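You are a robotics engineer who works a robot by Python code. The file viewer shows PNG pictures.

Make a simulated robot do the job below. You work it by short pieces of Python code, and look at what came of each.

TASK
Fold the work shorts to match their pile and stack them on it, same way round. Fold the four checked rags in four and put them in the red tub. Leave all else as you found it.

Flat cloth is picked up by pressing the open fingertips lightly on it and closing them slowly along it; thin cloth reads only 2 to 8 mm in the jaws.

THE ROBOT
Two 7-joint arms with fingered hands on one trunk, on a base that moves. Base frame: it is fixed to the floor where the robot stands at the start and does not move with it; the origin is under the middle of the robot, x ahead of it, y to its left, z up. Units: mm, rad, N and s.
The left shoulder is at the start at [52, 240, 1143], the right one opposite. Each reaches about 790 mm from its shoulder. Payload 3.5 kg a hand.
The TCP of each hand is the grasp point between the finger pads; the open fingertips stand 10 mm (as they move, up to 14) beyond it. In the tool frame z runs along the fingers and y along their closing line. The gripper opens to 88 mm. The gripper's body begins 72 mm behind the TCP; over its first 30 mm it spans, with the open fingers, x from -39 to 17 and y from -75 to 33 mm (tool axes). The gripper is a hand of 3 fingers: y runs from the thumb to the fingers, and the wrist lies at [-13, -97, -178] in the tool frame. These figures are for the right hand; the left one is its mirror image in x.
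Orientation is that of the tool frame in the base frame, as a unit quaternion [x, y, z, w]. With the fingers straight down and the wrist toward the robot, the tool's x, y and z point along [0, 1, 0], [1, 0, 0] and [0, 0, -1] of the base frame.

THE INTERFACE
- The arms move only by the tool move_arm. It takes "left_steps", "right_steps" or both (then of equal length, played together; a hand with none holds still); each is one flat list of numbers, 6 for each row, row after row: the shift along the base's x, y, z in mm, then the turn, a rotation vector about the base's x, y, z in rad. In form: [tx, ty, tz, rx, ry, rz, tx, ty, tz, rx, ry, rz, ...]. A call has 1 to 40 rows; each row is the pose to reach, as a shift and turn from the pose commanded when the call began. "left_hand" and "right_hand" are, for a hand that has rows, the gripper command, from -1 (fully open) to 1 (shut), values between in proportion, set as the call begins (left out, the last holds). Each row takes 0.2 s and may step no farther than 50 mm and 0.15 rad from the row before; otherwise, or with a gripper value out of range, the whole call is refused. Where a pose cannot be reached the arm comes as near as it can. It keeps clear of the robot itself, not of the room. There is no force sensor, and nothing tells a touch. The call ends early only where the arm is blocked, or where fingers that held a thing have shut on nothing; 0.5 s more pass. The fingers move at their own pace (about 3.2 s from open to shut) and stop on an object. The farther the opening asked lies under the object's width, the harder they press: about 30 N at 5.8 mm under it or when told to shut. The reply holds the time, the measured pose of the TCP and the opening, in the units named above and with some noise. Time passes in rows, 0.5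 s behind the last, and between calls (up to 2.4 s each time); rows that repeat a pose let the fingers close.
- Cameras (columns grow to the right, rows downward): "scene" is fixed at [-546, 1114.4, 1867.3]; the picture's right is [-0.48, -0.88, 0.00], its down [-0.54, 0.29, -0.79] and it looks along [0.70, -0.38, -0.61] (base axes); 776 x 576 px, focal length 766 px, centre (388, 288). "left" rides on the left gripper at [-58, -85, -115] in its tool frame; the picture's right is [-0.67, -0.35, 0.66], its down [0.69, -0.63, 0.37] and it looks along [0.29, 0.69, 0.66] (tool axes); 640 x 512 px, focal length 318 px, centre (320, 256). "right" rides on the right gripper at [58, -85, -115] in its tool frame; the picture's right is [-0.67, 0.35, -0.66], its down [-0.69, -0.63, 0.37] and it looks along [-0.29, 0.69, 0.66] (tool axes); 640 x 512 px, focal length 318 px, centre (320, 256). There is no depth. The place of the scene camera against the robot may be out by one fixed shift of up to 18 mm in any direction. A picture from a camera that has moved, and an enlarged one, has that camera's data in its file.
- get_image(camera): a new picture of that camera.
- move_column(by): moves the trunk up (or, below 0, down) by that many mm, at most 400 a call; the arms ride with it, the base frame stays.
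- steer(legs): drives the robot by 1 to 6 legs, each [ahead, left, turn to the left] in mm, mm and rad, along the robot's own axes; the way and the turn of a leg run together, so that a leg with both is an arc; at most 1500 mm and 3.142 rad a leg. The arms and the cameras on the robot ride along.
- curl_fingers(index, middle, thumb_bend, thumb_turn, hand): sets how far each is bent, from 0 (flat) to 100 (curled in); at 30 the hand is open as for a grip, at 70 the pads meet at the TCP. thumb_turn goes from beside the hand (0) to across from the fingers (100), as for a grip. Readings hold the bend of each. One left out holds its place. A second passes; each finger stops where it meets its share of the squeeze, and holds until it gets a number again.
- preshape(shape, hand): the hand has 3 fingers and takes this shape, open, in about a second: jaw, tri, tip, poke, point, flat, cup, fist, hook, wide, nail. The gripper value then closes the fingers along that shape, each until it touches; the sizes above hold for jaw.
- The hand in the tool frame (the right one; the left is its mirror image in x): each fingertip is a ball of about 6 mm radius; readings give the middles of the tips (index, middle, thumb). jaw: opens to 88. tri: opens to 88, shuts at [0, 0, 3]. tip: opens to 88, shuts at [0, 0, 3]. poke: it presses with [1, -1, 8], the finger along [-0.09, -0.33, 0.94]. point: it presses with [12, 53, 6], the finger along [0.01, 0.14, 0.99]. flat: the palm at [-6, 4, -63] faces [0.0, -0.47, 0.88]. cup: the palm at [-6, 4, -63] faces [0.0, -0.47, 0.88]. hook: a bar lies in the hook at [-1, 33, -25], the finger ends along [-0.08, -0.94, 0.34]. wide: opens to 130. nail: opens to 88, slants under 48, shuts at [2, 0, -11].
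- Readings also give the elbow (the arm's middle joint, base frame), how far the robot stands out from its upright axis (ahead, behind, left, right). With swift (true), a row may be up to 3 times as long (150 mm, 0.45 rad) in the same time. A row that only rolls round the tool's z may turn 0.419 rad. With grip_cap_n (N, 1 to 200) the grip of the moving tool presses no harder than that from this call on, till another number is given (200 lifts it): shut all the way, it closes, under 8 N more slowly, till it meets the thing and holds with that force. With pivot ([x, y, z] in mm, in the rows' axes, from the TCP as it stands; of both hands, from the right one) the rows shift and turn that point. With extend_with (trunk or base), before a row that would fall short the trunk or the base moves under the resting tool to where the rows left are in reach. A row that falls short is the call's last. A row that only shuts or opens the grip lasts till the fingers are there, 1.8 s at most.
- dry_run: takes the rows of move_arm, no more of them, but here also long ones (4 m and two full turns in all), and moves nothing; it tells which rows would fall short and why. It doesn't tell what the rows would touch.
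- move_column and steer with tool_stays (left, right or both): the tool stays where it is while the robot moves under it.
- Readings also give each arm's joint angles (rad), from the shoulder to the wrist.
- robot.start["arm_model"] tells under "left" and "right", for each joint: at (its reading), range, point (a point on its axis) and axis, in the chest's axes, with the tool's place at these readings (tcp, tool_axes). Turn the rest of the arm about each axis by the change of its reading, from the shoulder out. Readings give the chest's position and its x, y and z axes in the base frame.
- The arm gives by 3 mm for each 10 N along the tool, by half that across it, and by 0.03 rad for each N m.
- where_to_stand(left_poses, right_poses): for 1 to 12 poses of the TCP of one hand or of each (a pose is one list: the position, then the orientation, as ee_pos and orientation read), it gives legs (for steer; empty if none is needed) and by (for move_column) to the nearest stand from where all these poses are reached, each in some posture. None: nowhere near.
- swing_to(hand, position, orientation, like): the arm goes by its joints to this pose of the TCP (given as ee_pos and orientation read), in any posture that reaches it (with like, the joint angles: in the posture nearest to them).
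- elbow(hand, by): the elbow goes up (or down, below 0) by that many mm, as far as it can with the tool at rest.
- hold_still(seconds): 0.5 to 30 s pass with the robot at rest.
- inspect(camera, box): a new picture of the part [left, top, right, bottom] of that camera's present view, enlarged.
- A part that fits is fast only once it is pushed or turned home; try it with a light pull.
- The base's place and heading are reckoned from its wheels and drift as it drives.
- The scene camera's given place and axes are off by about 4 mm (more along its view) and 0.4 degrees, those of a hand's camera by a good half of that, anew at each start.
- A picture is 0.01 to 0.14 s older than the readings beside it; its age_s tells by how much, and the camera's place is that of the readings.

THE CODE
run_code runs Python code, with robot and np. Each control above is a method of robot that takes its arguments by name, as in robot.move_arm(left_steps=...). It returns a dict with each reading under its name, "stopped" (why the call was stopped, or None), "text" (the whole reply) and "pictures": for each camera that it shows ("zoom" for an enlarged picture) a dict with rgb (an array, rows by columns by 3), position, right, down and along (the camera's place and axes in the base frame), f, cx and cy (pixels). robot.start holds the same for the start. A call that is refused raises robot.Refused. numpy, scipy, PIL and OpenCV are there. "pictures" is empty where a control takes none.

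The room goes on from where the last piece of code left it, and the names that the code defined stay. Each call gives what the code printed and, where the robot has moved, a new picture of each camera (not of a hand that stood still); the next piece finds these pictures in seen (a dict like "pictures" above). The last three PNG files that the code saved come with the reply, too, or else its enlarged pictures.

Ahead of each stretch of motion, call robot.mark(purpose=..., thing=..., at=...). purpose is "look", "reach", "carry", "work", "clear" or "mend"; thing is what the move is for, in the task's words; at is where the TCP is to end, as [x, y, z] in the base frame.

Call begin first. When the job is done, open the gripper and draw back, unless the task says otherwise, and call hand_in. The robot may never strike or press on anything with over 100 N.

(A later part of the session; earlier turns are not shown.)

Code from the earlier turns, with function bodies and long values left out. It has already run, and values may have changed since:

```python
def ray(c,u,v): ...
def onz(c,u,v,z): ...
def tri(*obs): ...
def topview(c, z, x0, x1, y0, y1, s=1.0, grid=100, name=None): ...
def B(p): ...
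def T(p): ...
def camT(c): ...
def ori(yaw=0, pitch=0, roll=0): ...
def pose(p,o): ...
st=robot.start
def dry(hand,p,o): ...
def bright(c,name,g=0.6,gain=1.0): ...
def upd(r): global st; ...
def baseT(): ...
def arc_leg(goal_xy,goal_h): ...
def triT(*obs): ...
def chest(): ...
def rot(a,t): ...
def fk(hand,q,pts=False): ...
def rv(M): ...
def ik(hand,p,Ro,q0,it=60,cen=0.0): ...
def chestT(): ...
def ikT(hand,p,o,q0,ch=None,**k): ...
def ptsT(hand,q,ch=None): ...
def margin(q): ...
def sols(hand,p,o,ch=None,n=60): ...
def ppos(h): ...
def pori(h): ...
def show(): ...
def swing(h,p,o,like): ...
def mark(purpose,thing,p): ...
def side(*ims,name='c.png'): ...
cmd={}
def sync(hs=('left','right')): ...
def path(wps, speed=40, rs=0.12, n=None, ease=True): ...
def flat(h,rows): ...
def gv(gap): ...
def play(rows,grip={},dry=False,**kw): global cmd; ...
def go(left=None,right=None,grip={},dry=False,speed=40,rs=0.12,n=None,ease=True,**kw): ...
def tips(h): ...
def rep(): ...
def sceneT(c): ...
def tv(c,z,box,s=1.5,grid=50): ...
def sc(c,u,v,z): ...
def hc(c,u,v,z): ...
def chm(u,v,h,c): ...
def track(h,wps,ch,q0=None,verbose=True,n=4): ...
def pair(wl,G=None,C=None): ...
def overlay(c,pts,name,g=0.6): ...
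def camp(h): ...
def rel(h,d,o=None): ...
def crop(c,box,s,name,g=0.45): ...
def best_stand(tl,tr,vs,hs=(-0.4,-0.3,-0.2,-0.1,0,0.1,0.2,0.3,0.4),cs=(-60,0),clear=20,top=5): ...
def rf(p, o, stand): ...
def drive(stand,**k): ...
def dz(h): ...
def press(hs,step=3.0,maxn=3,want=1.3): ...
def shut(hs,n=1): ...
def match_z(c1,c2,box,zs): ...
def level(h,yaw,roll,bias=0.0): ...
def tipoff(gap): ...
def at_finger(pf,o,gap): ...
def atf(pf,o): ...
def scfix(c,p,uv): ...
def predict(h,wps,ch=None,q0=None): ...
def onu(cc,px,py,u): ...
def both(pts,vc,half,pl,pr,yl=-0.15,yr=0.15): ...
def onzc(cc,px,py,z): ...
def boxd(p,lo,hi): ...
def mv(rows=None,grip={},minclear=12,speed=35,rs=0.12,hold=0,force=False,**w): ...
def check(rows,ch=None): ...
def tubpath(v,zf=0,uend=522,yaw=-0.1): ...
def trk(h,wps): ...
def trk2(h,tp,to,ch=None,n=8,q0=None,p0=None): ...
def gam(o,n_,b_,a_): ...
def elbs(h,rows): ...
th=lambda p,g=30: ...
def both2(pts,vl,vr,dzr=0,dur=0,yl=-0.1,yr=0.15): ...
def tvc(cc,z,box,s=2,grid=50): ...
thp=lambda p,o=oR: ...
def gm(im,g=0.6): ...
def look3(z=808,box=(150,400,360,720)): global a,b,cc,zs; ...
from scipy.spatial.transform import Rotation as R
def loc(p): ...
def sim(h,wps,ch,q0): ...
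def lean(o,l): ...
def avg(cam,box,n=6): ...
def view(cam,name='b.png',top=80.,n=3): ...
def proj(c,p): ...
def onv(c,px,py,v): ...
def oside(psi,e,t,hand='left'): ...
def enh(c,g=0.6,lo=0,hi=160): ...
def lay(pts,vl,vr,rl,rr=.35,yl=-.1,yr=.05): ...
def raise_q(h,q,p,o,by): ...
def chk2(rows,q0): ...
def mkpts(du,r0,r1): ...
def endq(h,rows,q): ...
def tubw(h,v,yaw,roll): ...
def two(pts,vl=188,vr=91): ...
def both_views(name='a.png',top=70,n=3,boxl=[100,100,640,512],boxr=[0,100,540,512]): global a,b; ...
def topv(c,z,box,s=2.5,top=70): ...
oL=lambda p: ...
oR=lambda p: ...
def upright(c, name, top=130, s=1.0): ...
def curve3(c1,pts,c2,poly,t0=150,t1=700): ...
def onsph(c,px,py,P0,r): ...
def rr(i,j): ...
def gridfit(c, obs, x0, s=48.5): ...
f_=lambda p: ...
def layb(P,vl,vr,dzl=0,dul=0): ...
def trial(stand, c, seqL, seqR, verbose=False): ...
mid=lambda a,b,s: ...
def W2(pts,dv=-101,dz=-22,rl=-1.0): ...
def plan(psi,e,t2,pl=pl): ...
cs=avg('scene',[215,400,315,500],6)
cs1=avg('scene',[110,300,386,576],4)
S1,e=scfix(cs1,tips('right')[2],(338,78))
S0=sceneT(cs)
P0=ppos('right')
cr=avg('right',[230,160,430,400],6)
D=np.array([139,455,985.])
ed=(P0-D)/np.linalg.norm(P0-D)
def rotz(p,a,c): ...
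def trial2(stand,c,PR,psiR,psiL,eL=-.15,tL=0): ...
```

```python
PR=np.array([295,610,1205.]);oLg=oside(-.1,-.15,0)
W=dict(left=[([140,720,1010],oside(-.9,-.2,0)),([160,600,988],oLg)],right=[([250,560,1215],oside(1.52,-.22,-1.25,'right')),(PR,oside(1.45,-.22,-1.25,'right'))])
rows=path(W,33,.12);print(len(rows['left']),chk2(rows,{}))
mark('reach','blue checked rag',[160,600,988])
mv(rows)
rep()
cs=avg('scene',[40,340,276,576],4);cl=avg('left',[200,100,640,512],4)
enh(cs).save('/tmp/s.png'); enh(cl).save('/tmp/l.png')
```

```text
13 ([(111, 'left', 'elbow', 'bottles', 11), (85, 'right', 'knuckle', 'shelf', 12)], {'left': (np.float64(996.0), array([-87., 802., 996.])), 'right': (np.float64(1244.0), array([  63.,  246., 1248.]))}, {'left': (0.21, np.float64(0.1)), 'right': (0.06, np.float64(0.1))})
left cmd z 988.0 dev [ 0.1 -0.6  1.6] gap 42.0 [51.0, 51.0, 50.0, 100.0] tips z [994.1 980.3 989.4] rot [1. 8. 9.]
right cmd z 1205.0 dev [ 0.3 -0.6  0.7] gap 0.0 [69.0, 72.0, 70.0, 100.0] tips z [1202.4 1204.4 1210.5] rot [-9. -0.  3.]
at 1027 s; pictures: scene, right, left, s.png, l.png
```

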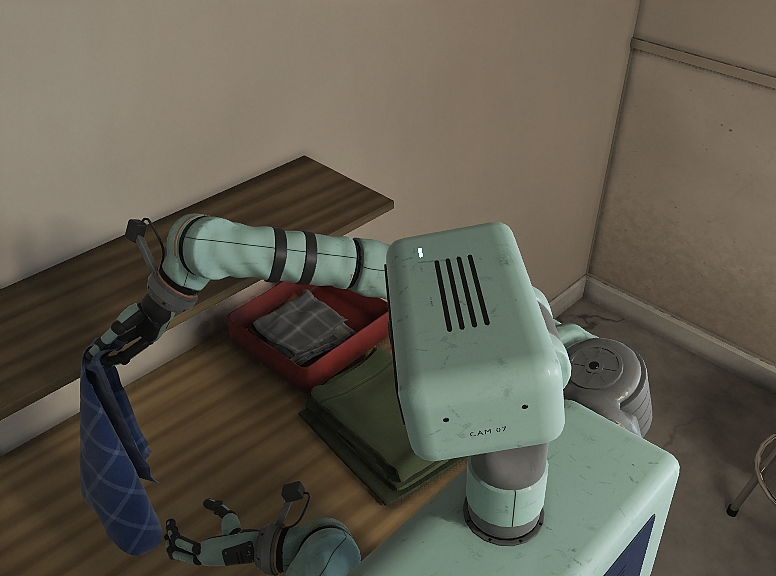

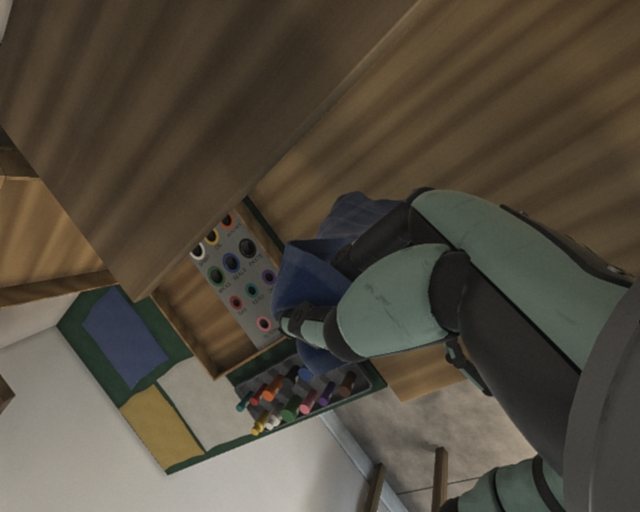

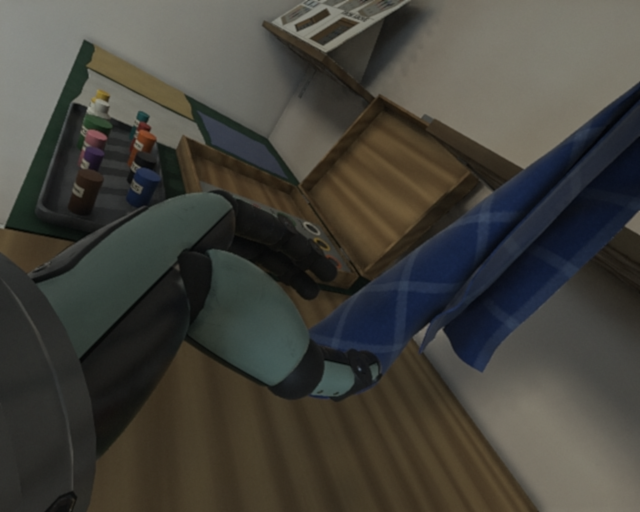

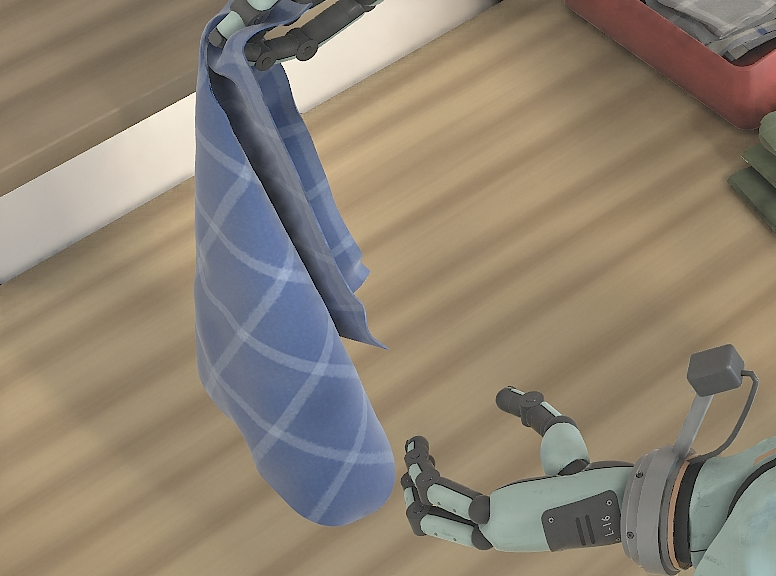

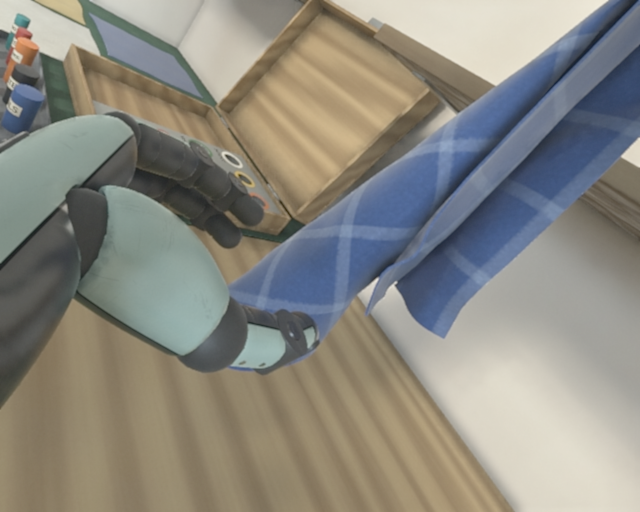

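```python
S0,e=scfix(cs,tips('left')[2],(507,400));print(e)
S1,e1=scfix(cs,tips('right')[2],(218,38));print(e1)
L1=camT(cl);print(L1['position'])
print('D',tri((S0,388,349),(L1,368,315)))
print('edge',tri((S0,366,310),(L1,381,279)))
print('back flute',tri((S0,369,273),(L1,445,337)))
print('B flute',tri((S0,393,470),(L1,322,335)),tri((S0,380,505),(L1,300,360)))
cl2=avg('left',[380,260,520,390],6);enh(cl2,g=.7,hi=110).save('/tmp/l.png')
```

```text
[ 7.6  -8.02  8.14]
[  4.2  -14.65  10.19]
[  47.83  523.16 1065.8 ]
D (array([257.9, 591.9, 969.3]), [2.9, 2.9])
edge (array([267.4, 598.5, 990.8]), [4.7, 4.7])
back flute (array([310.1, 570.3, 977.8]), [4.0, 4.0])
B flute (array([230.6, 609.5, 933.3]), [25.2, 25.2]) (array([248.9, 616.7, 893.7]), [29.5, 29.5])
at 1027 s; pictures: l.png
```

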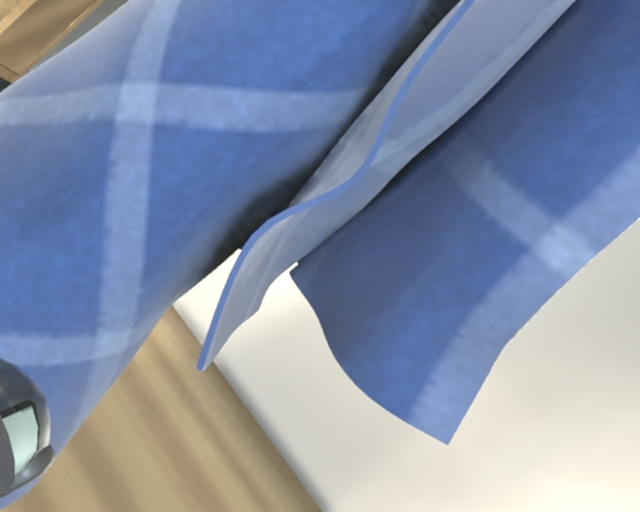

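```python
oLg=oside(-.03,-.15,0)
rows=path(dict(left=[([232,588,992],oLg),([283,595,993],oLg)]),28,.12);print(chk2(rows,{}))
mark('reach','blue checked rag',[283,595,993])
mv(rows,grip={'left':gv(32)})
rep();print(tips('left'))
cs=avg('scene',[70,400,230,560],4);cl=avg('left',[260,200,500,420],4)
enh(cs).save('/tmp/s.png'); enh(cl,g=.6,hi=120).save('/tmp/l.png')
```

```text
([(124, 'left', 'elbow', 'bottles', 1)], {'left': (np.float64(985.0), array([ -25.,  759., 1039.]))}, {'left': (0.47, np.float64(0.0))})
left cmd z 993.0 dev [-0.   0.9  1.5] gap 31.5 [55.0, 55.0, 55.0, 100.0] tips z [999.1 984.9 994.2] rot [4. 4. 1.]
right cmd z 1205.0 dev [ 0.2 -1.1  0.9] gap 0.0 [69.0, 72.0, 70.0, 100.0] tips z [1202.6 1204.6 1210.7] rot [-8. -2.  2.]
[[288.67 617.49 999.07]
 [285.77 617.84 984.85]
 [284.74 572.81 994.23]]
at 1030 s; pictures: scene, left, s.png, l.png
```

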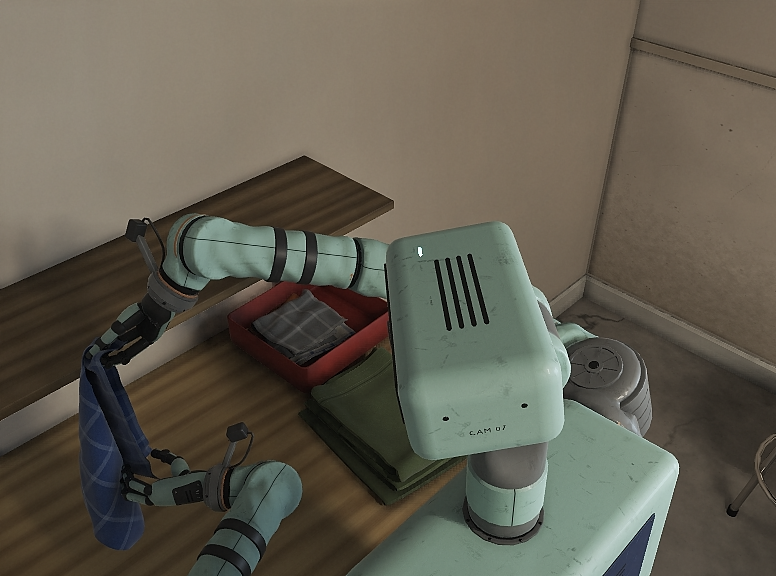

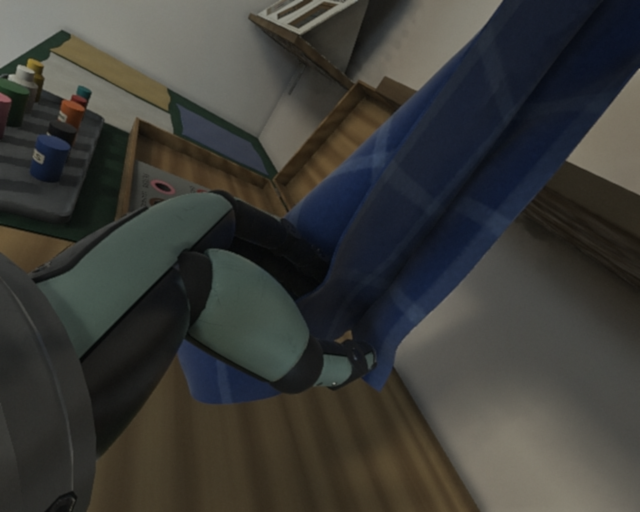

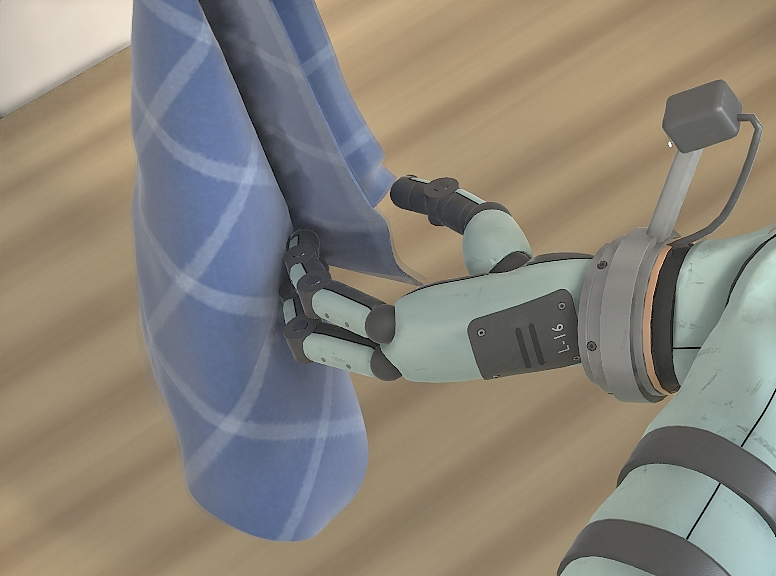

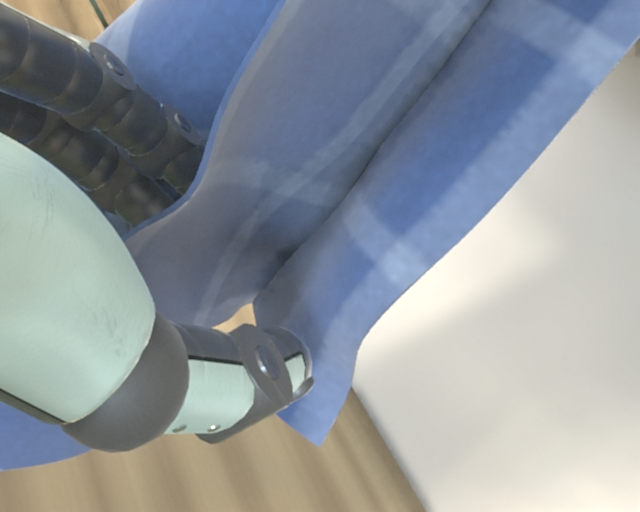

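```python
play({'left':[rel('left',[2,2,0])]},{'left':1},grip_cap_n=14)
rep();print(tips('left'))
cs=avg('scene',[70,400,230,560],4);cl=avg('left',[260,200,500,420],4)
enh(cs).save('/tmp/s.png'); enh(cl,g=.6,hi=120).save('/tmp/l.png')
```

```text
left cmd z 993.0 dev [-0.2  0.2  0.7] gap 21.3 [61.0, 60.0, 59.0, 100.0] tips z [998.8 983.7 993.4] rot [4. 4. 1.]
right cmd z 1205.0 dev [ 0.4 -1.1  0.8] gap 0.0 [69.0, 72.0, 70.0, 100.0] tips z [1202.5 1204.5 1210.6] rot [-9. -1.  0.]
[[290.8  611.64 998.76]
 [286.42 614.63 983.67]
 [286.44 579.77 993.39]]
at 1033 s; pictures: scene, left, s.png, l.png
```

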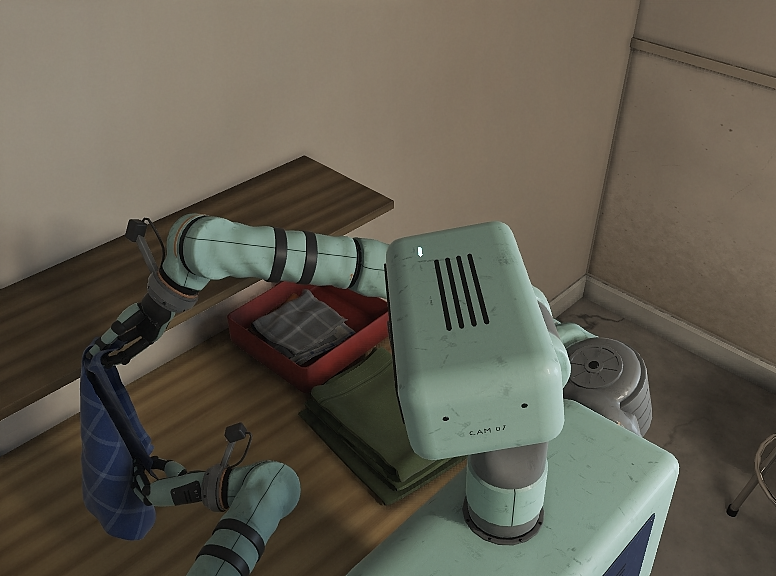

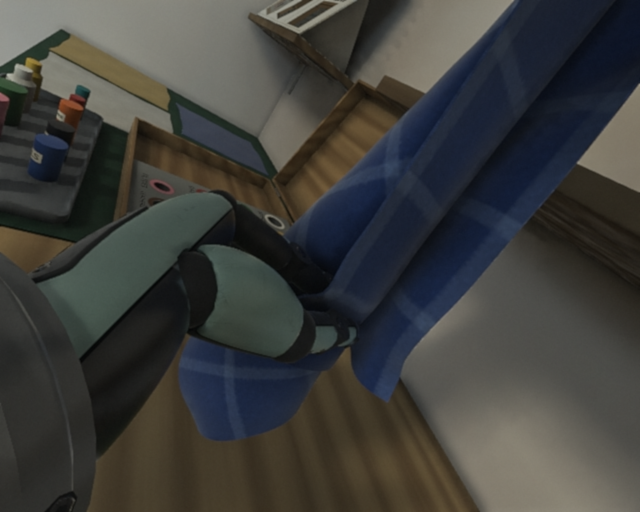

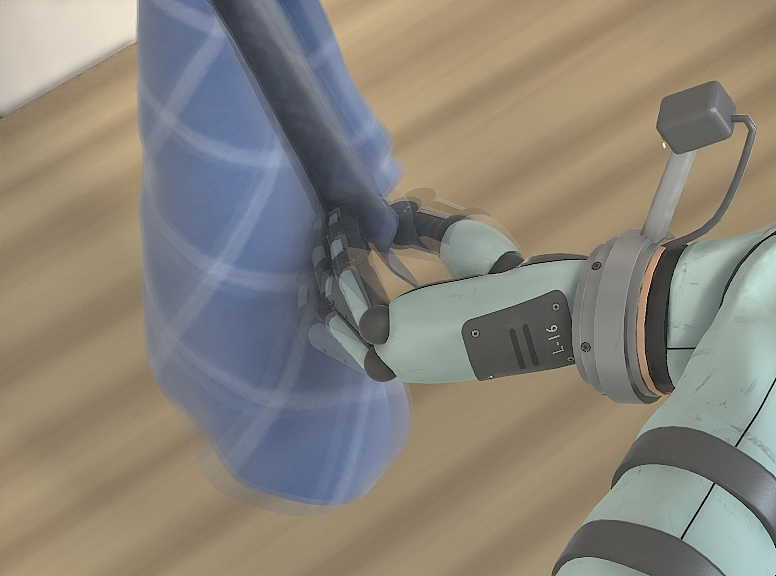

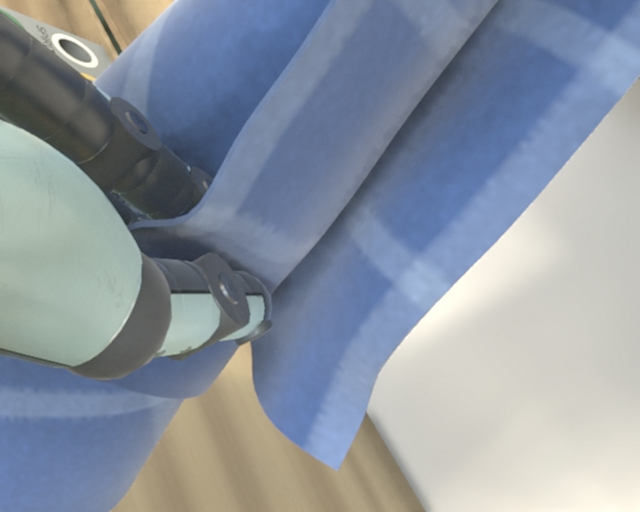

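```python
r=robot.get_image(camera='left');print(r['text'][:200]);
try: upd(r)
except Exception as ex: print(ex)
rep()
oLs=ori(-.1,.15,-.15);oRs=oside(1.8,-.2,-1.1,'right')
Lw=[];Rw=[]
c0=(cmd['left'][0]+cmd['right'][0])/2;c1=np.array([190,580,1130.])
for s in(.33,.66,1):
    a=s*np.pi/2;d=np.array([0.03*(1-s),-np.sin(a),np.cos(a)])*(106+3*s);c=c0+(c1-c0)*s
    Lw.append((c-d,mid(cmd['left'][1],oLs,s)));Rw.append((c+d,mid(cmd['right'][1],oRs,s)))
rows=path(dict(left=Lw,right=Rw),33,.12);print(len(rows['left']),chk2(rows,{}),[p.round() for p,o in Lw],[p.round() for p,o in Rw])
print([mid(cmd['left'][1],oLs,s).as_matrix()[:,0].round(2) for s in(0,.33,.66,1)])
cl=avg('left',[260,200,500,420],4);enh(cl,g=.6,hi=120).save('/tmp/l.png')
```

```text
taken
left cmd z 993.0 dev [-0.2  0.2  0.7] gap 21.3 [61.0, 60.0, 59.0, 100.0] tips z [998.8 983.7 993.4] rot [4. 4. 1.]
right cmd z 1205.0 dev [ 0.4 -1.1  0.8] gap 0.0 [69.0, 72.0, 70.0, 100.0] tips z [1202.5 1204.5 1210.6] rot [-9. -1.  0.]
17 ([(119, 'left', 'elbow', 'bottles', 2), (87, 'right', 'knuckle', 'shelf', 0)], {'left': (np.float64(1035.0), array([ -93.,  805., 1543.])), 'right': (np.float64(1164.0), array([ -14.,  101., 1164.]))}, {'left': (0.0, np.float64(203.8)), 'right': (0.12, np.float64(0.1))}) [array([ 255.,  649., 1016.]), array([ 223.,  681., 1064.]), array([ 190.,  689., 1130.])] [array([ 259.,  543., 1202.]), array([ 225.,  495., 1174.]), array([ 190.,  471., 1130.])]
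[array([-0.15,  0.  , -0.99]), array([-0.3 ,  0.46, -0.84]), array([-0.2 ,  0.83, -0.52]), array([ 0.12,  0.98, -0.15])]
at 1033 s; pictures: l.png
```

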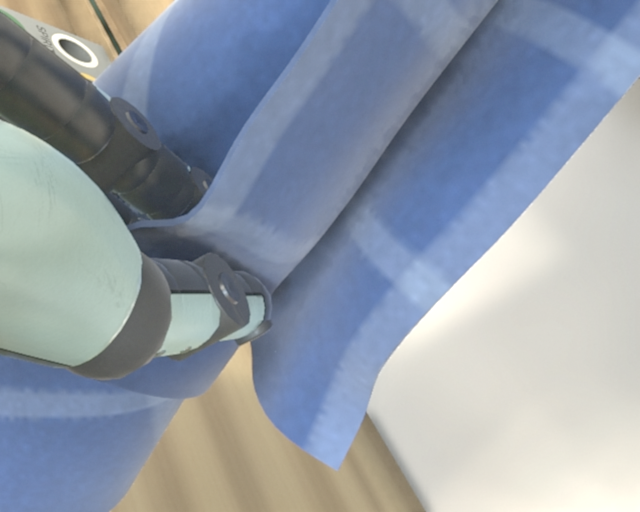

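```python
print(np.round(st['left_joint angles'],2))
def qtrace(h,rows,ch=None,q=None):
    q=np.array(st[h+'_joint angles']) if q is None else np.array(q);out=[]
    for p,o in rows:
        q,e,a=ikT(h,p,o,q,ch,it=20);out.append((q.round(2),round(e+100*a,1),ptsT(h,q,ch)[3].round()))
    return out
for x in qtrace('left',rows['left'])[::2]:print(x)
print('sols at end');
for q in sols('left',Lw[-1][0],oLs)[:6]:print(q.round(2),ptsT('left',q)[3].round())
print('sols now');
for q in sols('left',*cmd['left'])[:6]:print(q.round(2),ptsT('left',q)[3].round())
```

```text
[ 0.78  0.19 -1.05  1.39  1.62  2.23 -0.85]
(array([ 0.76,  0.24, -1.06,  1.44,  1.66,  2.18, -0.87]), np.float64(0.0), array([ -31.,  774., 1035.]))
(array([ 0.72,  0.42, -1.08,  1.69,  1.8 ,  2.06, -1.01]), np.float64(0.0), array([ -38.,  830., 1040.]))
(array([ 0.71,  0.6 , -1.09,  1.89,  1.98,  1.94, -1.14]), np.float64(0.0), array([ -42.,  881., 1060.]))
(array([ 0.74,  0.78, -1.08,  2.05,  2.21,  1.8 , -1.25]), np.float64(0.0), array([ -46.,  924., 1091.]))
(array([ 0.78,  0.95, -1.06,  2.18,  2.49,  1.66, -1.37]), np.float64(0.0), array([ -50.,  959., 1132.]))
(array([ 0.86,  1.1 , -1.03,  2.26,  2.8 ,  1.52, -1.52]), np.float64(0.0), array([ -54.,  984., 1176.]))
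(array([ 0.97,  1.21, -1.  ,  2.32,  2.86,  1.43, -1.73]), np.float64(76.3), array([ -57.,  997., 1218.]))
(array([ 1.76,  1.38, -1.75,  2.39,  2.86,  1.16, -1.52]), np.float64(156.6), array([ -58.,  981., 1365.]))
(array([ 2.7 ,  0.82, -2.57,  2.33,  2.86,  0.46, -0.26]), np.float64(203.8), array([ -93.,  805., 1543.]))
sols at end
[ 0.68  0.57 -0.15  2.22  1.44 -2.27  1.5 ] [ -39.  890. 1069.]
[ 0.78  0.92 -0.39  2.22  1.43 -1.9   1.57] [ -43.  959. 1142.]
[ 1.34  1.35 -1.16  2.25 -2.54  1.28 -2.14] [ -56.  996. 1302.]
[ 1.46  1.37 -1.31  2.25  1.29 -1.2   1.73] [ -58.  994. 1323.]
[ 1.68  1.39 -1.58  2.26 -2.49  1.08 -1.94] [ -60.  986. 1355.]
[ 2.32  1.22 -2.37  2.24 -2.53  0.69 -1.43] [ -66.  927. 1456.]
sols now
[ 0.91  0.25 -1.24  1.38  1.74  2.37 -0.8 ] [  -2.  766. 1065.]
[ 0.59  0.04 -0.78  1.36  1.49  1.91 -0.82] [ -76.  729. 1001.]
[ 0.98  0.28 -1.33  1.38  0.54 -2.44 -2.04] [  11.  767. 1081.]
[ 1.31  0.28 -1.77  1.38  1.16 -2.53 -1.58] [  53.  743. 1160.]
[ 0.59  0.04 -0.78  1.36 -0.42 -1.91 -2.73] [ -75.  730. 1001.]
[ 0.47 -0.12 -0.56  1.36 -0.78 -1.65 -2.94] [-111.  694.  987.]
at 1033 s; pictures: none, as the robot has not moved
```

```python
r=robot.dry_run(**{h+'_steps':flat(h,rows[h][:40]) for h in rows});print(r['text'][:900])
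def endtest(oE,pE=None,via=None):
    Lw2=[(p,mid(cmd['left'][1],oE,s)) for (p,o),s in zip(Lw,(.33,.66,1))]
    if pE is not None:Lw2[-1]=(np.array(pE,float),oE)
    rw=path(dict(left=Lw2),33,.12)['left'];tr=qtrace('left',rw)
    return max(x[1] for x in tr),round(min(margin(x[0]) for x in tr),2),tr[-1][0],tr[-1][2]
for y in(-.1,.3):
  for p in(.15,.5,.9):
    for ro in(-.15,-.5,-.8):
        print((y,p,ro),endtest(ori(y,p,ro)))
```

```text
left hand would fall short: row 15, 16, 17 (row 15: joint 5, 7 at its end (1 is at the shoulder); short by 6.0 mm and 0.052 rad; another posture of the arm reaches the last pose; with extend_with the robot looks for a place from which the rows are in reach)
left fingertips at the last pose, as now bent (base frame): [[151.0, 1101.0, 1129.0], [146.0, 1115.0, 1126.0], [140.0, 1105.0, 1127.0]]
right fingertips at the last pose, as now bent (base frame): [[211.0, 901.0, 1129.0], [199.0, 893.0, 1129.0], [207.0, 899.0, 1136.0]]
(-0.1, 0.15, -0.15) (np.float64(203.8), -0.0, array([ 2.7 ,  0.82, -2.57,  2.33,  2.86,  0.46, -0.26]), array([ -93.,  805., 1543.]))
(-0.1, 0.15, -0.5) (np.float64(37.7), -0.0, array([ 2.38,  1.24, -2.57,  2.19,  2.86,  0.27, -0.26]), array([ -78.,  934., 1461.]))
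(-0.1, 0.15, -0.8) (np.float64(0.6), 0.0, array([ 1.78,  1.53, -2.  ,  2.13,  2.86,  0.05, -0.26]), array([ -98., 1007., 1362.]))
(-0.1, 0.5, -0.15) (np.float64(47.2), 0.0, array([ 1.7 ,  1.41, -1.8 ,  2.44,  2.86,  1.17, -1.5 ]), array([ -66.,  990., 1354.]))
(-0.1, 0.5, -0.5) (np.float64(2.6), 0.0, array([ 1.52,  1.55, -1.73,  2.34,  2.86,  0.63, -1.  ]), array([-103., 1018., 1334.]))
(-0.1, 0.5, -0.8) (np.float64(0.0), 0.3, array([ 1.03,  1.55, -1.27,  2.2 ,  2.34,  0.27, -0.27]), array([-121., 1034., 1284.]))
(-0.1, 0.9, -0.15) (np.float64(0.0), 0.05, array([ 1.  ,  1.34, -1.31,  2.46,  2.32,  1.39, -1.62]), array([ -79., 1014., 1239.]))
(-0.1, 0.9, -0.5) (np.float64(0.0), 0.17, array([ 1.05,  1.48, -1.44,  2.34,  2.09,  0.92, -0.87]), array([-106., 1029., 1269.]))
(-0.1, 0.9, -0.8) (np.float64(0.0), 0.35, array([ 1.06,  1.48, -1.5 ,  2.16,  1.54,  0.79, -0.11]), array([-107., 1029., 1269.]))
(0.3, 0.15, -0.15) (np.float64(1.1), 0.0, array([ 0.92,  0.86, -0.56,  2.25,  2.86,  2.38, -2.66]), array([ -13.,  934., 1156.]))
(0.3, 0.15, -0.5) (np.float64(58.1), 0.0, array([ 0.57,  0.53, -0.12,  2.31,  2.86,  2.15, -2.8 ]), array([ -67.,  887., 1042.]))
(0.3, 0.15, -0.8) (np.float64(27.2), 0.0, array([ 2.14,  1.38, -2.4 ,  2.34,  2.86,  0.74, -0.29]), array([ -79.,  972., 1412.]))
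(0.3, 0.5, -0.15) (np.float64(0.0), 0.1, array([ 1.01,  1.01, -0.92,  2.41,  2.61,  2.2 , -2.31]), array([ -20.,  958., 1192.]))
(0.3, 0.5, -0.5) (np.float64(4.2), 0.0, array([ 0.97,  1.29, -1.02,  2.46,  2.86,  1.5 , -1.6 ]), array([ -72., 1009., 1233.]))
(0.3, 0.5, -0.8) (np.float64(0.0), 0.09, array([ 0.96,  1.45, -1.18,  2.42,  2.71,  1.03, -1.  ]), array([-104., 1028., 1258.]))
(0.3, 0.9, -0.15) (np.float64(0.0), 0.09, array([ 0.79,  0.91, -1.02,  2.42,  1.96,  2.13, -2.38]), array([ -44.,  951., 1128.]))
(0.3, 0.9, -0.5) (np.float64(0.0), 0.06, array([ 0.89,  1.23, -1.23,  2.45,  2.17,  1.62, -1.59]), array([ -72., 1004., 1201.]))
(0.3, 0.9, -0.8) (np.float64(0.0), 0.14, array([ 0.93,  1.37, -1.37,  2.37,  2.01,  1.25, -0.97]), array([ -94., 1022., 1233.]))
at 1033 s; pictures: scene
```

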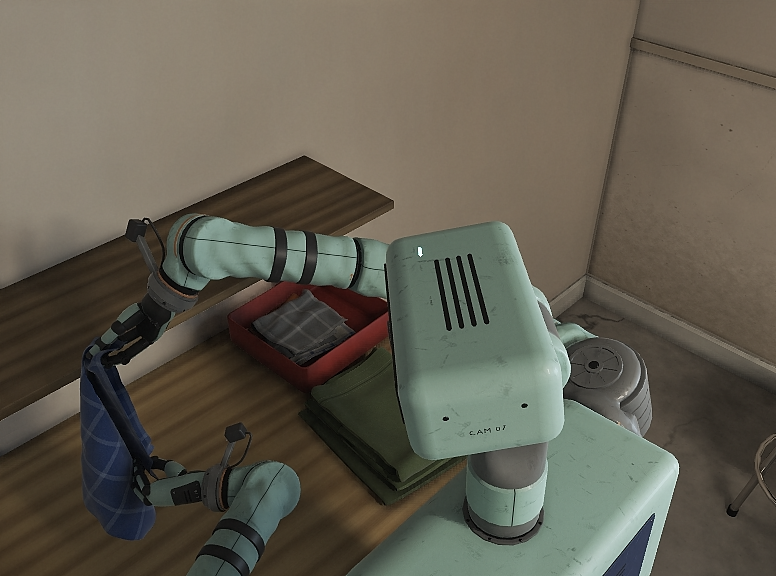

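```python
def layset(E0,vl,vr,yl,rl,PLs):
    F=[(0,1130),(2,1072),(29,1043),(88,987),(158,918),(195,887)]
    Bk=[(178,882),(142,874),(96,858),(60,843),(40,834)]
    Ro=[(1.8,-.2,-1.1),(1.85,-.2,-1.1),(1.8,-.25,-1.1),(1.65,-.3,-1.1),(1.5,-.38,-1.1),(1.45,-.42,-1.1),(1.5,-.42,-1.15),(1.6,-.45,-1.2),(1.7,-.48,-1.3),(1.8,-.5,-1.35),(1.85,-.52,-1.35)]
    L=[([E0+du,vl,z],ori(yl,p,rl)) for (du,z),p in zip(F+Bk,PLs)]
    Rr=[([E0+du,vr,z-8*(i<4)],oside(*Ro[i],'right')) for i,(du,z) in enumerate(F+Bk)]
    return L,Rr
def fulltest(L,Rr,show=False):
    Lw2=[(p,mid(cmd['left'][1],L[0][1],s)) for (p,o),s in zip(Lw[:2],(.33,.66))]+L
    rw=path(dict(left=Lw2,right=Rw[:2]+Rr),33,.12)
    out={}
    for h in rw:
        tr=qtrace(h,rw[h]);out[h]=(max(x[1] for x in tr),round(min(margin(x[0]) for x in tr),2),tr[-1][0],tr[-1][2])
        if show and h=='left':
            for (p,o),x in list(zip(rw[h],tr))[::2]:print(p.round(),x)
    return out,check(rw)[0],rw
for yl,rl,PLs in[(.15,-.2,[.85,.75,.65,.5,.35,.3,.35,.45,.5,.55,.55]),(.25,-.25,[.8,.7,.6,.45,.3,.25,.3,.4,.45,.5,.5]),(.1,-.35,[.85,.75,.65,.5,.4,.35,.4,.45,.5,.55,.55])]:
    L,Rr=layset(185,690,470,yl,rl,PLs);o,c,rw=fulltest(L,Rr,show=(yl==.15));print(yl,rl,o,c)
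```

```text
[282. 604. 994.] (array([ 0.76,  0.23, -1.07,  1.43,  1.63,  2.2 , -0.88]), np.float64(0.0), array([ -31.,  771., 1034.]))
[ 267.  630. 1004.] (array([ 0.71,  0.39, -1.1 ,  1.63,  1.63,  2.15, -1.07]), np.float64(0.0), array([ -40.,  821., 1035.]))
[ 253.  651. 1018.] (array([ 0.69,  0.54, -1.13,  1.82,  1.67,  2.08, -1.25]), np.float64(0.0), array([ -47.,  866., 1047.]))
[ 238.  669. 1039.] (array([ 0.69,  0.7 , -1.14,  2.  ,  1.75,  2.01, -1.42]), np.float64(0.0), array([ -53.,  908., 1069.]))
[ 223.  681. 1064.] (array([ 0.72,  0.86, -1.15,  2.17,  1.87,  1.94, -1.59]), np.float64(0.0), array([ -55.,  942., 1101.]))
[ 202.  687. 1100.] (array([ 0.79,  1.  , -1.14,  2.35,  2.02,  1.9 , -1.79]), np.float64(0.0), array([ -56.,  970., 1141.]))
[ 186.  690. 1129.] (array([ 0.88,  1.14, -1.13,  2.48,  2.23,  1.83, -1.96]), np.float64(0.0), array([ -58.,  989., 1184.]))
[ 187.  690. 1078.] (array([ 0.83,  1.12, -1.19,  2.41,  2.28,  1.73, -1.9 ]), np.float64(0.0), array([ -63.,  989., 1170.]))
[ 228.  690. 1029.] (array([ 0.86,  1.06, -1.19,  2.2 ,  2.52,  1.52, -1.79]), np.float64(0.0), array([ -51.,  977., 1164.]))
[275. 690. 985.] (array([ 0.89,  0.97, -1.19,  1.94,  2.73,  1.29, -1.74]), np.float64(0.0), array([ -34.,  957., 1154.]))
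[321. 690. 939.] (array([ 0.91,  0.84, -1.18,  1.64,  2.86,  1.07, -1.75]), np.float64(12.3), array([ -17.,  927., 1137.]))
[375. 690. 894.] (array([ 0.87,  0.61, -0.97,  1.23,  2.86,  0.84, -2.01]), np.float64(53.5), array([  -7.,  872., 1096.]))
[331. 690. 875.] (array([ 0.63,  0.59, -0.85,  1.41,  2.73,  0.87, -1.91]), np.float64(0.1), array([ -57.,  886., 1049.]))
[270. 690. 853.] (array([ 0.43,  0.61, -0.82,  1.59,  2.44,  0.92, -1.82]), np.float64(0.0), array([-112.,  900., 1019.]))
[225. 690. 834.] (array([ 0.29,  0.6 , -0.82,  1.67,  2.25,  0.92, -1.75]), np.float64(0.0), array([-153.,  904., 1003.]))
0.15 -0.2 {'left': (np.float64(53.5), 0.0, array([ 0.29,  0.6 , -0.82,  1.67,  2.25,  0.92, -1.75]), array([-153.,  904., 1003.])), 'right': (np.float64(0.5), 0.12, array([ 0.83,  0.42, -0.86,  1.07,  1.62, -1.36,  2.05]), array([ -15.,  208., 1067.]))} [(60, 'left', 'palm', 'table', 28), (15, 'right', 'knuckle', 'table', 28)]
0.25 -0.25 {'left': (np.float64(30.4), 0.0, array([ 0.09,  0.26, -0.41,  1.67,  2.39,  0.74, -2.18]), array([-210.,  824.,  958.])), 'right': (np.float64(1477.7), -0.0, array([ 2.41,  2.57,  1.72,  0.03,  2.86, -2.86, -1.37]), array([-388.,   37., 1195.]))} [(63, 'left', 'palm', 'table', 28), (15, 'right', 'knuckle', 'table', 28)]
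0.1 -0.35 {'left': (np.float64(5.7), 0.0, array([ 0.79,  0.87, -1.58,  1.65,  2.15,  1.09, -0.99]), array([ -50.,  941., 1107.])), 'right': (np.float64(0.6), 0.12, array([ 0.83,  0.42, -0.86,  1.07,  1.62, -1.36,  2.05]), array([ -15.,  208., 1067.]))} [(57, 'left', 'palm', 'table', 28), (15, 'right', 'knuckle', 'table', 28)]
at 1033 s; pictures: none, as the robot has not moved
```

```python
oLs=ori(.12,.8,-.25)
Lw2=[(p,mid(cmd['left'][1],oLs,s)) for (p,o),s in zip(Lw[:2],(.33,.66))]+[([195,690,1125],oLs)]
Rw2=Rw[:2]+[([185,472,1115],oRs)]
rows=path(dict(left=Lw2,right=Rw2),33,.12);print(len(rows['left']),chk2(rows,{}),[round(np.linalg.norm(a[0]-b[0])) for a,b in zip(rows['left'],rows['right'])])
mark('work','blue checked rag',[195,690,1125])
mv(rows)
rep();print(np.round(st['left_joint angles'],2),np.round(st['right_joint angles'],2))
cs=avg('scene',[20,340,320,576],4);cl=avg('left',[200,100,640,512],4);cr=avg('right',[0,100,440,512],4)
enh(cs).save('/tmp/s.png'); enh(cl).save('/tmp/l.png'); enh(cr).save('/tmp/r.png')
```

```text
14 ([(117, 'left', 'elbow', 'bottles', 2), (87, 'right', 'knuckle', 'shelf', 0)], {'left': (np.float64(1033.0), array([ -63., 1000., 1213.])), 'right': (np.float64(1155.0), array([ -19.,   99., 1155.]))}, {'left': (0.06, np.float64(0.0)), 'right': (0.13, np.float64(0.1))}) [211, 209, 209, 211, 215, 217, 217, 217, 216, 215, 214, 215, 217, 218]
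left cmd z 1125.0 dev [-0.2  0.6  1.8] gap 0.0 [71.0, 71.0, 70.0, 100.0] tips z [1126.  1122.2 1118.4] rot [ 1. -3.  0.]
right cmd z 1115.0 dev [-0.2 -0.8  1.7] gap 0.0 [69.0, 72.0, 70.0, 100.0] tips z [1114.  1114.  1121.9] rot [-0.  1.  2.]
[ 0.96  1.23 -1.18  2.47  2.42  1.63 -1.8 ] [ 0.93  0.86 -0.68  1.82  2.02 -1.35  2.35]
at 1038 s; pictures: scene, right, left, s.png, l.png, r.png
```

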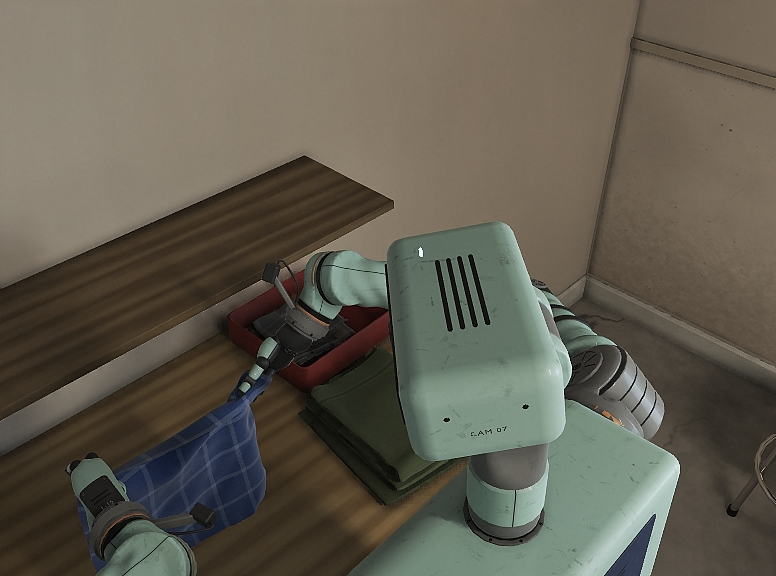

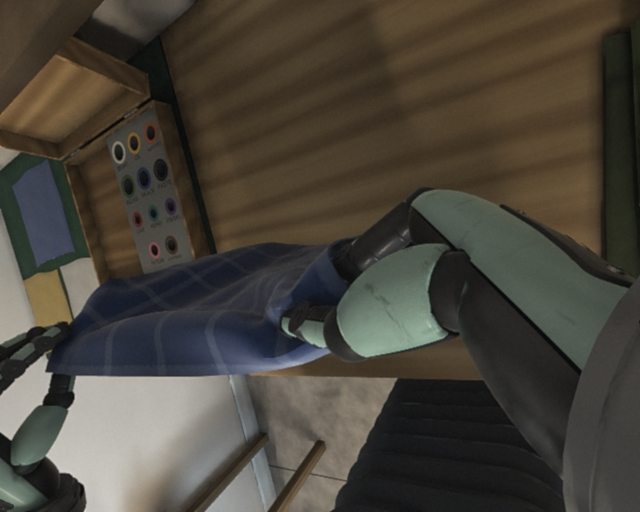

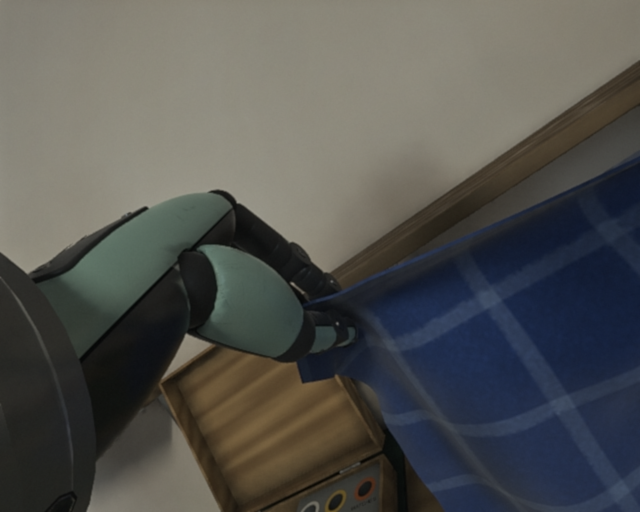

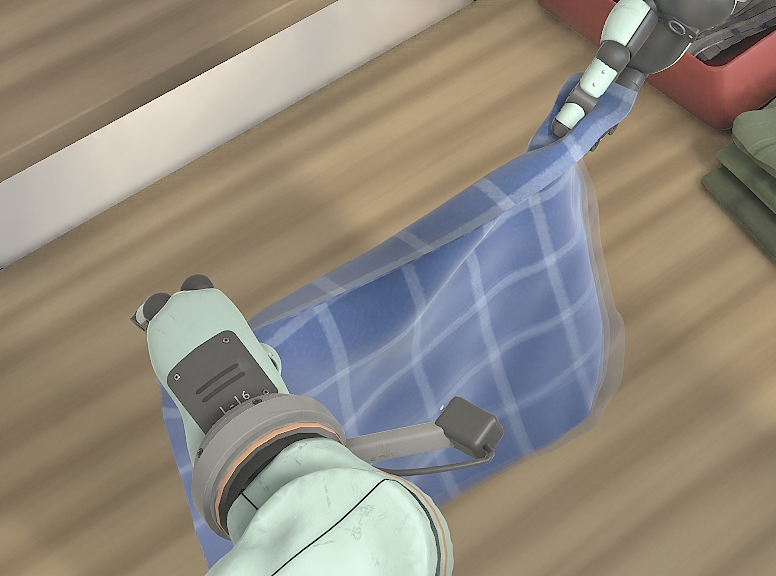

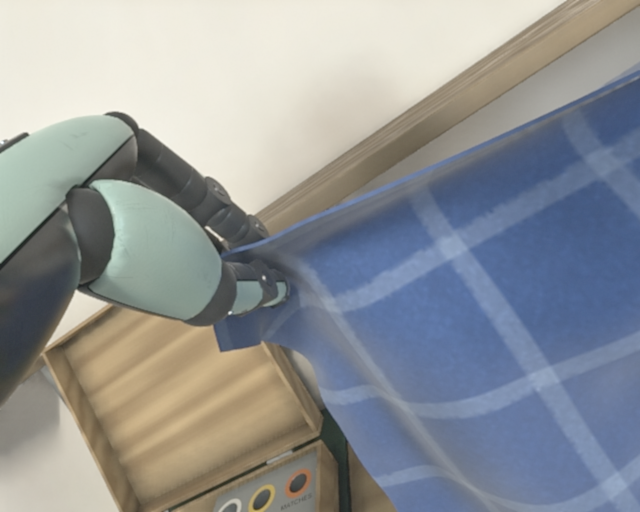

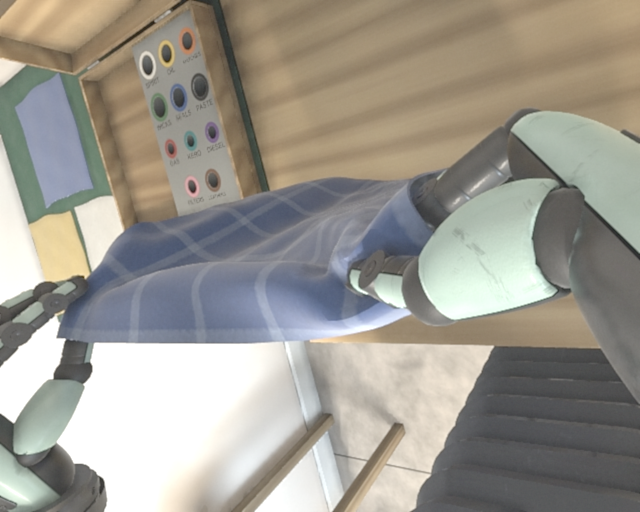

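```python
cs=avg('scene',[170,360,330,550],6);enh(cs,g=.7,hi=130).save('/tmp/s.png')
cl=avg('left',[0,0,640,512],4);enh(cl,g=.7,hi=120).save('/tmp/l.png')
cr=avg('right',[40,200,380,400],6);enh(cr,g=.7,hi=120).save('/tmp/r.png')
print(tips('right'),tips('left'))
```

```text
[[ 187.71  475.82 1114.03]
 [ 174.69  470.86 1113.99]
 [ 183.88  473.94 1121.91]] [[ 198.27  686.78 1126.04]
 [ 197.99  701.07 1122.16]
 [ 191.32  691.07 1118.44]]
at 1038 s; pictures: s.png, l.png, r.png
```

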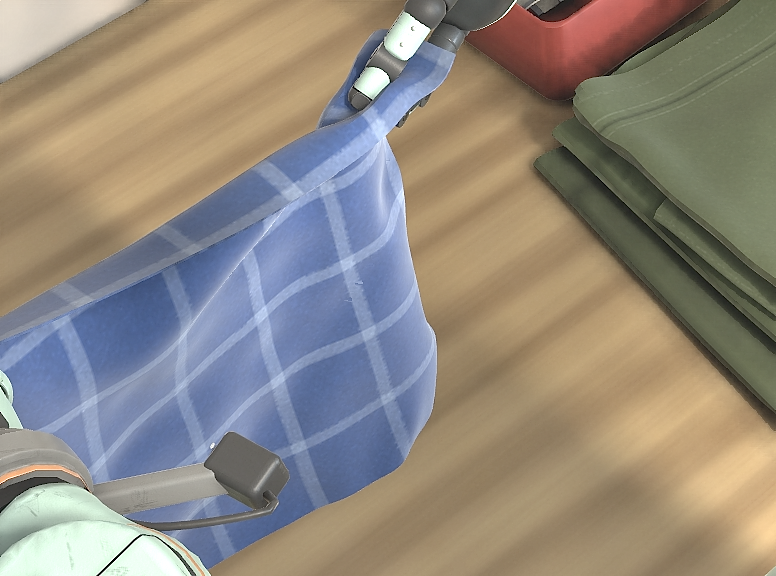

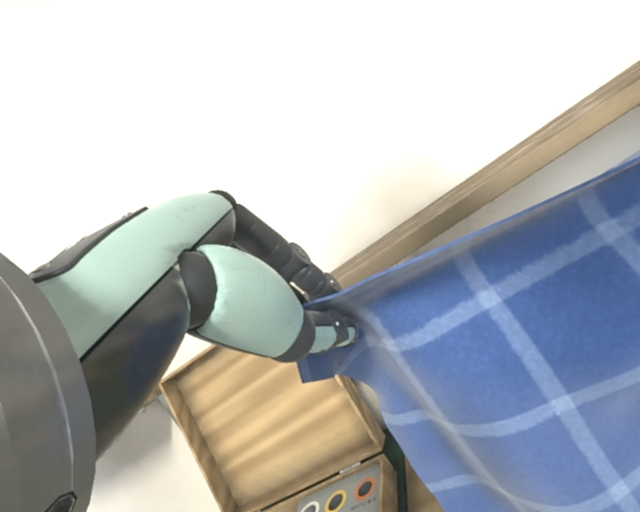

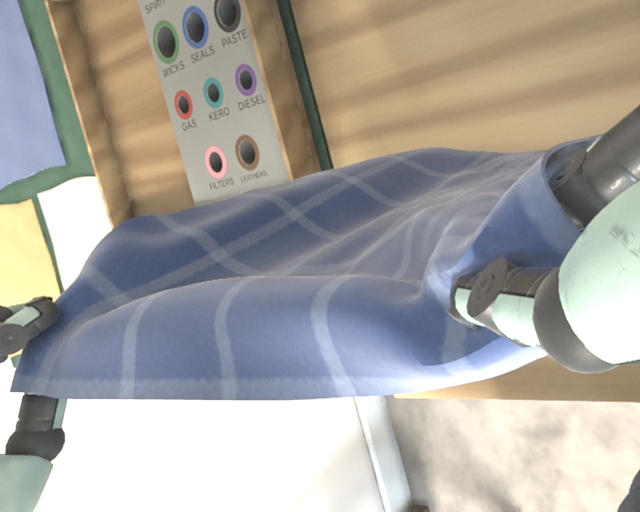

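```python
S0,e=scfix(cs,tips('right')[2],(360,98));print(e);R1=camT(cr);print(R1['position'])
for px in[(405,457),(322,505),(228,557),(435,345)]:
    print(px,[ (onz(S0,*px,z).round().tolist(),np.round(proj(R1,onz(S0,*px,z))).tolist()) for z in(850,865,880,895)])
for px in[(130,216),(430,148),(545,152),(600,135)]:print(px,onz(R1,*px,865))
Rf_=camT(seen['right'])
for p in[(230,450,870),(250,460,870),(270,470,870),(250,490,870),(220,430,870)]:print(p,np.round(proj(Rf_,np.array(p,float))),np.round(proj(S0,np.array(p,float))))
```

```text
[  4.6  -10.59   9.45]
[ 218.53  385.51 1239.1 ]
(405, 457) [([194.0, 476.0, 850.0], [703.0, 133.0]), ([184.0, 482.0, 865.0], [693.0, 153.0]), ([174.0, 488.0, 880.0], [682.0, 174.0]), ([164.0, 493.0, 895.0], [671.0, 197.0])]
(322, 505) [([201.0, 525.0, 850.0], [631.0, 140.0]), ([191.0, 530.0, 865.0], [620.0, 159.0]), ([181.0, 534.0, 880.0], [609.0, 179.0]), ([170.0, 539.0, 895.0], [598.0, 200.0])]
(228, 557) [([209.0, 576.0, 850.0], [561.0, 144.0]), ([199.0, 581.0, 865.0], [551.0, 162.0]), ([188.0, 585.0, 880.0], [540.0, 181.0]), ([178.0, 589.0, 895.0], [528.0, 201.0])]
(435, 345) [([242.0, 420.0, 850.0], [779.0, 33.0]), ([231.0, 426.0, 865.0], [769.0, 54.0]), ([220.0, 433.0, 880.0], [758.0, 76.0]), ([210.0, 439.0, 895.0], [747.0, 99.0])]
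(130, 216) [ 248.71 1130.38  865.  ]
(430, 148) [231.23 680.96 865.  ]
(545, 152) [206.75 582.95 865.  ]
(600, 135) [209.08 539.41 865.  ]
(230, 450, 870) [426. 200.] [400. 365.]
(250, 460, 870) [413. 185.] [363. 354.]
(270, 470, 870) [400. 170.] [326. 344.]
(250, 490, 870) [387. 193.] [317. 386.]
(220, 430, 870) [447. 204.] [442. 354.]
at 1038 s; pictures: none, as the robot has not moved
```

```python
rows=path(dict(left=[([192,692,1092],ori(.12,.7,-.25))],right=[([195,470,1088],oside(1.7,-.25,-1.6,'right'))]),25,.1);print(chk2(rows,{}),check(rows)[1])
mark('work','blue checked rag',[192,692,1092])
mv(rows)
rep();print(np.round(st['left_joint angles'],2),np.round(st['right_joint angles'],2))
for i in range(3):robot.get_image(camera='scene')
cs=avg('scene',[150,360,330,576],4);enh(cs,g=.7,hi=130).save('/tmp/s.png')
cr=avg('right',[40,100,480,450],4);enh(cr,g=.7,hi=120).save('/tmp/r.png')
```

```text
([(181, 'left', 'knuckle', 'shelf', 6), (113, 'right', 'cam', 'shelf', 6)], {'left': (np.float64(1207.0), array([ -66., 1001., 1207.])), 'right': (np.float64(1158.0), array([   6.,  118., 1188.]))}, {'left': (0.06, np.float64(0.1)), 'right': (0.24, np.float64(0.1))}) {'left': (array([ 0.93,  1.22, -1.2 ,  2.42,  2.49,  1.57, -1.75]), array([ -66., 1001., 1207.])), 'right': (array([ 1.11,  0.84, -0.89,  1.62,  2.27, -1.51,  2.76]), array([   6.,  118., 1188.]))}
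left cmd z 1092.0 dev [0.1 1.  1.1] gap 0.0 [71.0, 71.0, 70.0, 100.0] tips z [1092.  1088.1 1085. ] rot [ 2. -4.  3.]
right cmd z 1088.0 dev [-0.2 -0.6  1.4] gap 0.0 [69.0, 73.0, 70.0, 100.0] tips z [1085.  1092.2 1094.2] rot [-1. -1.  1.]
[ 0.93  1.22 -1.2   2.44  2.48  1.59 -1.77] [ 1.11  0.86 -0.9   1.64  2.27 -1.5   2.76]
at 1041 s; pictures: scene, right, left, s.png, r.png
```

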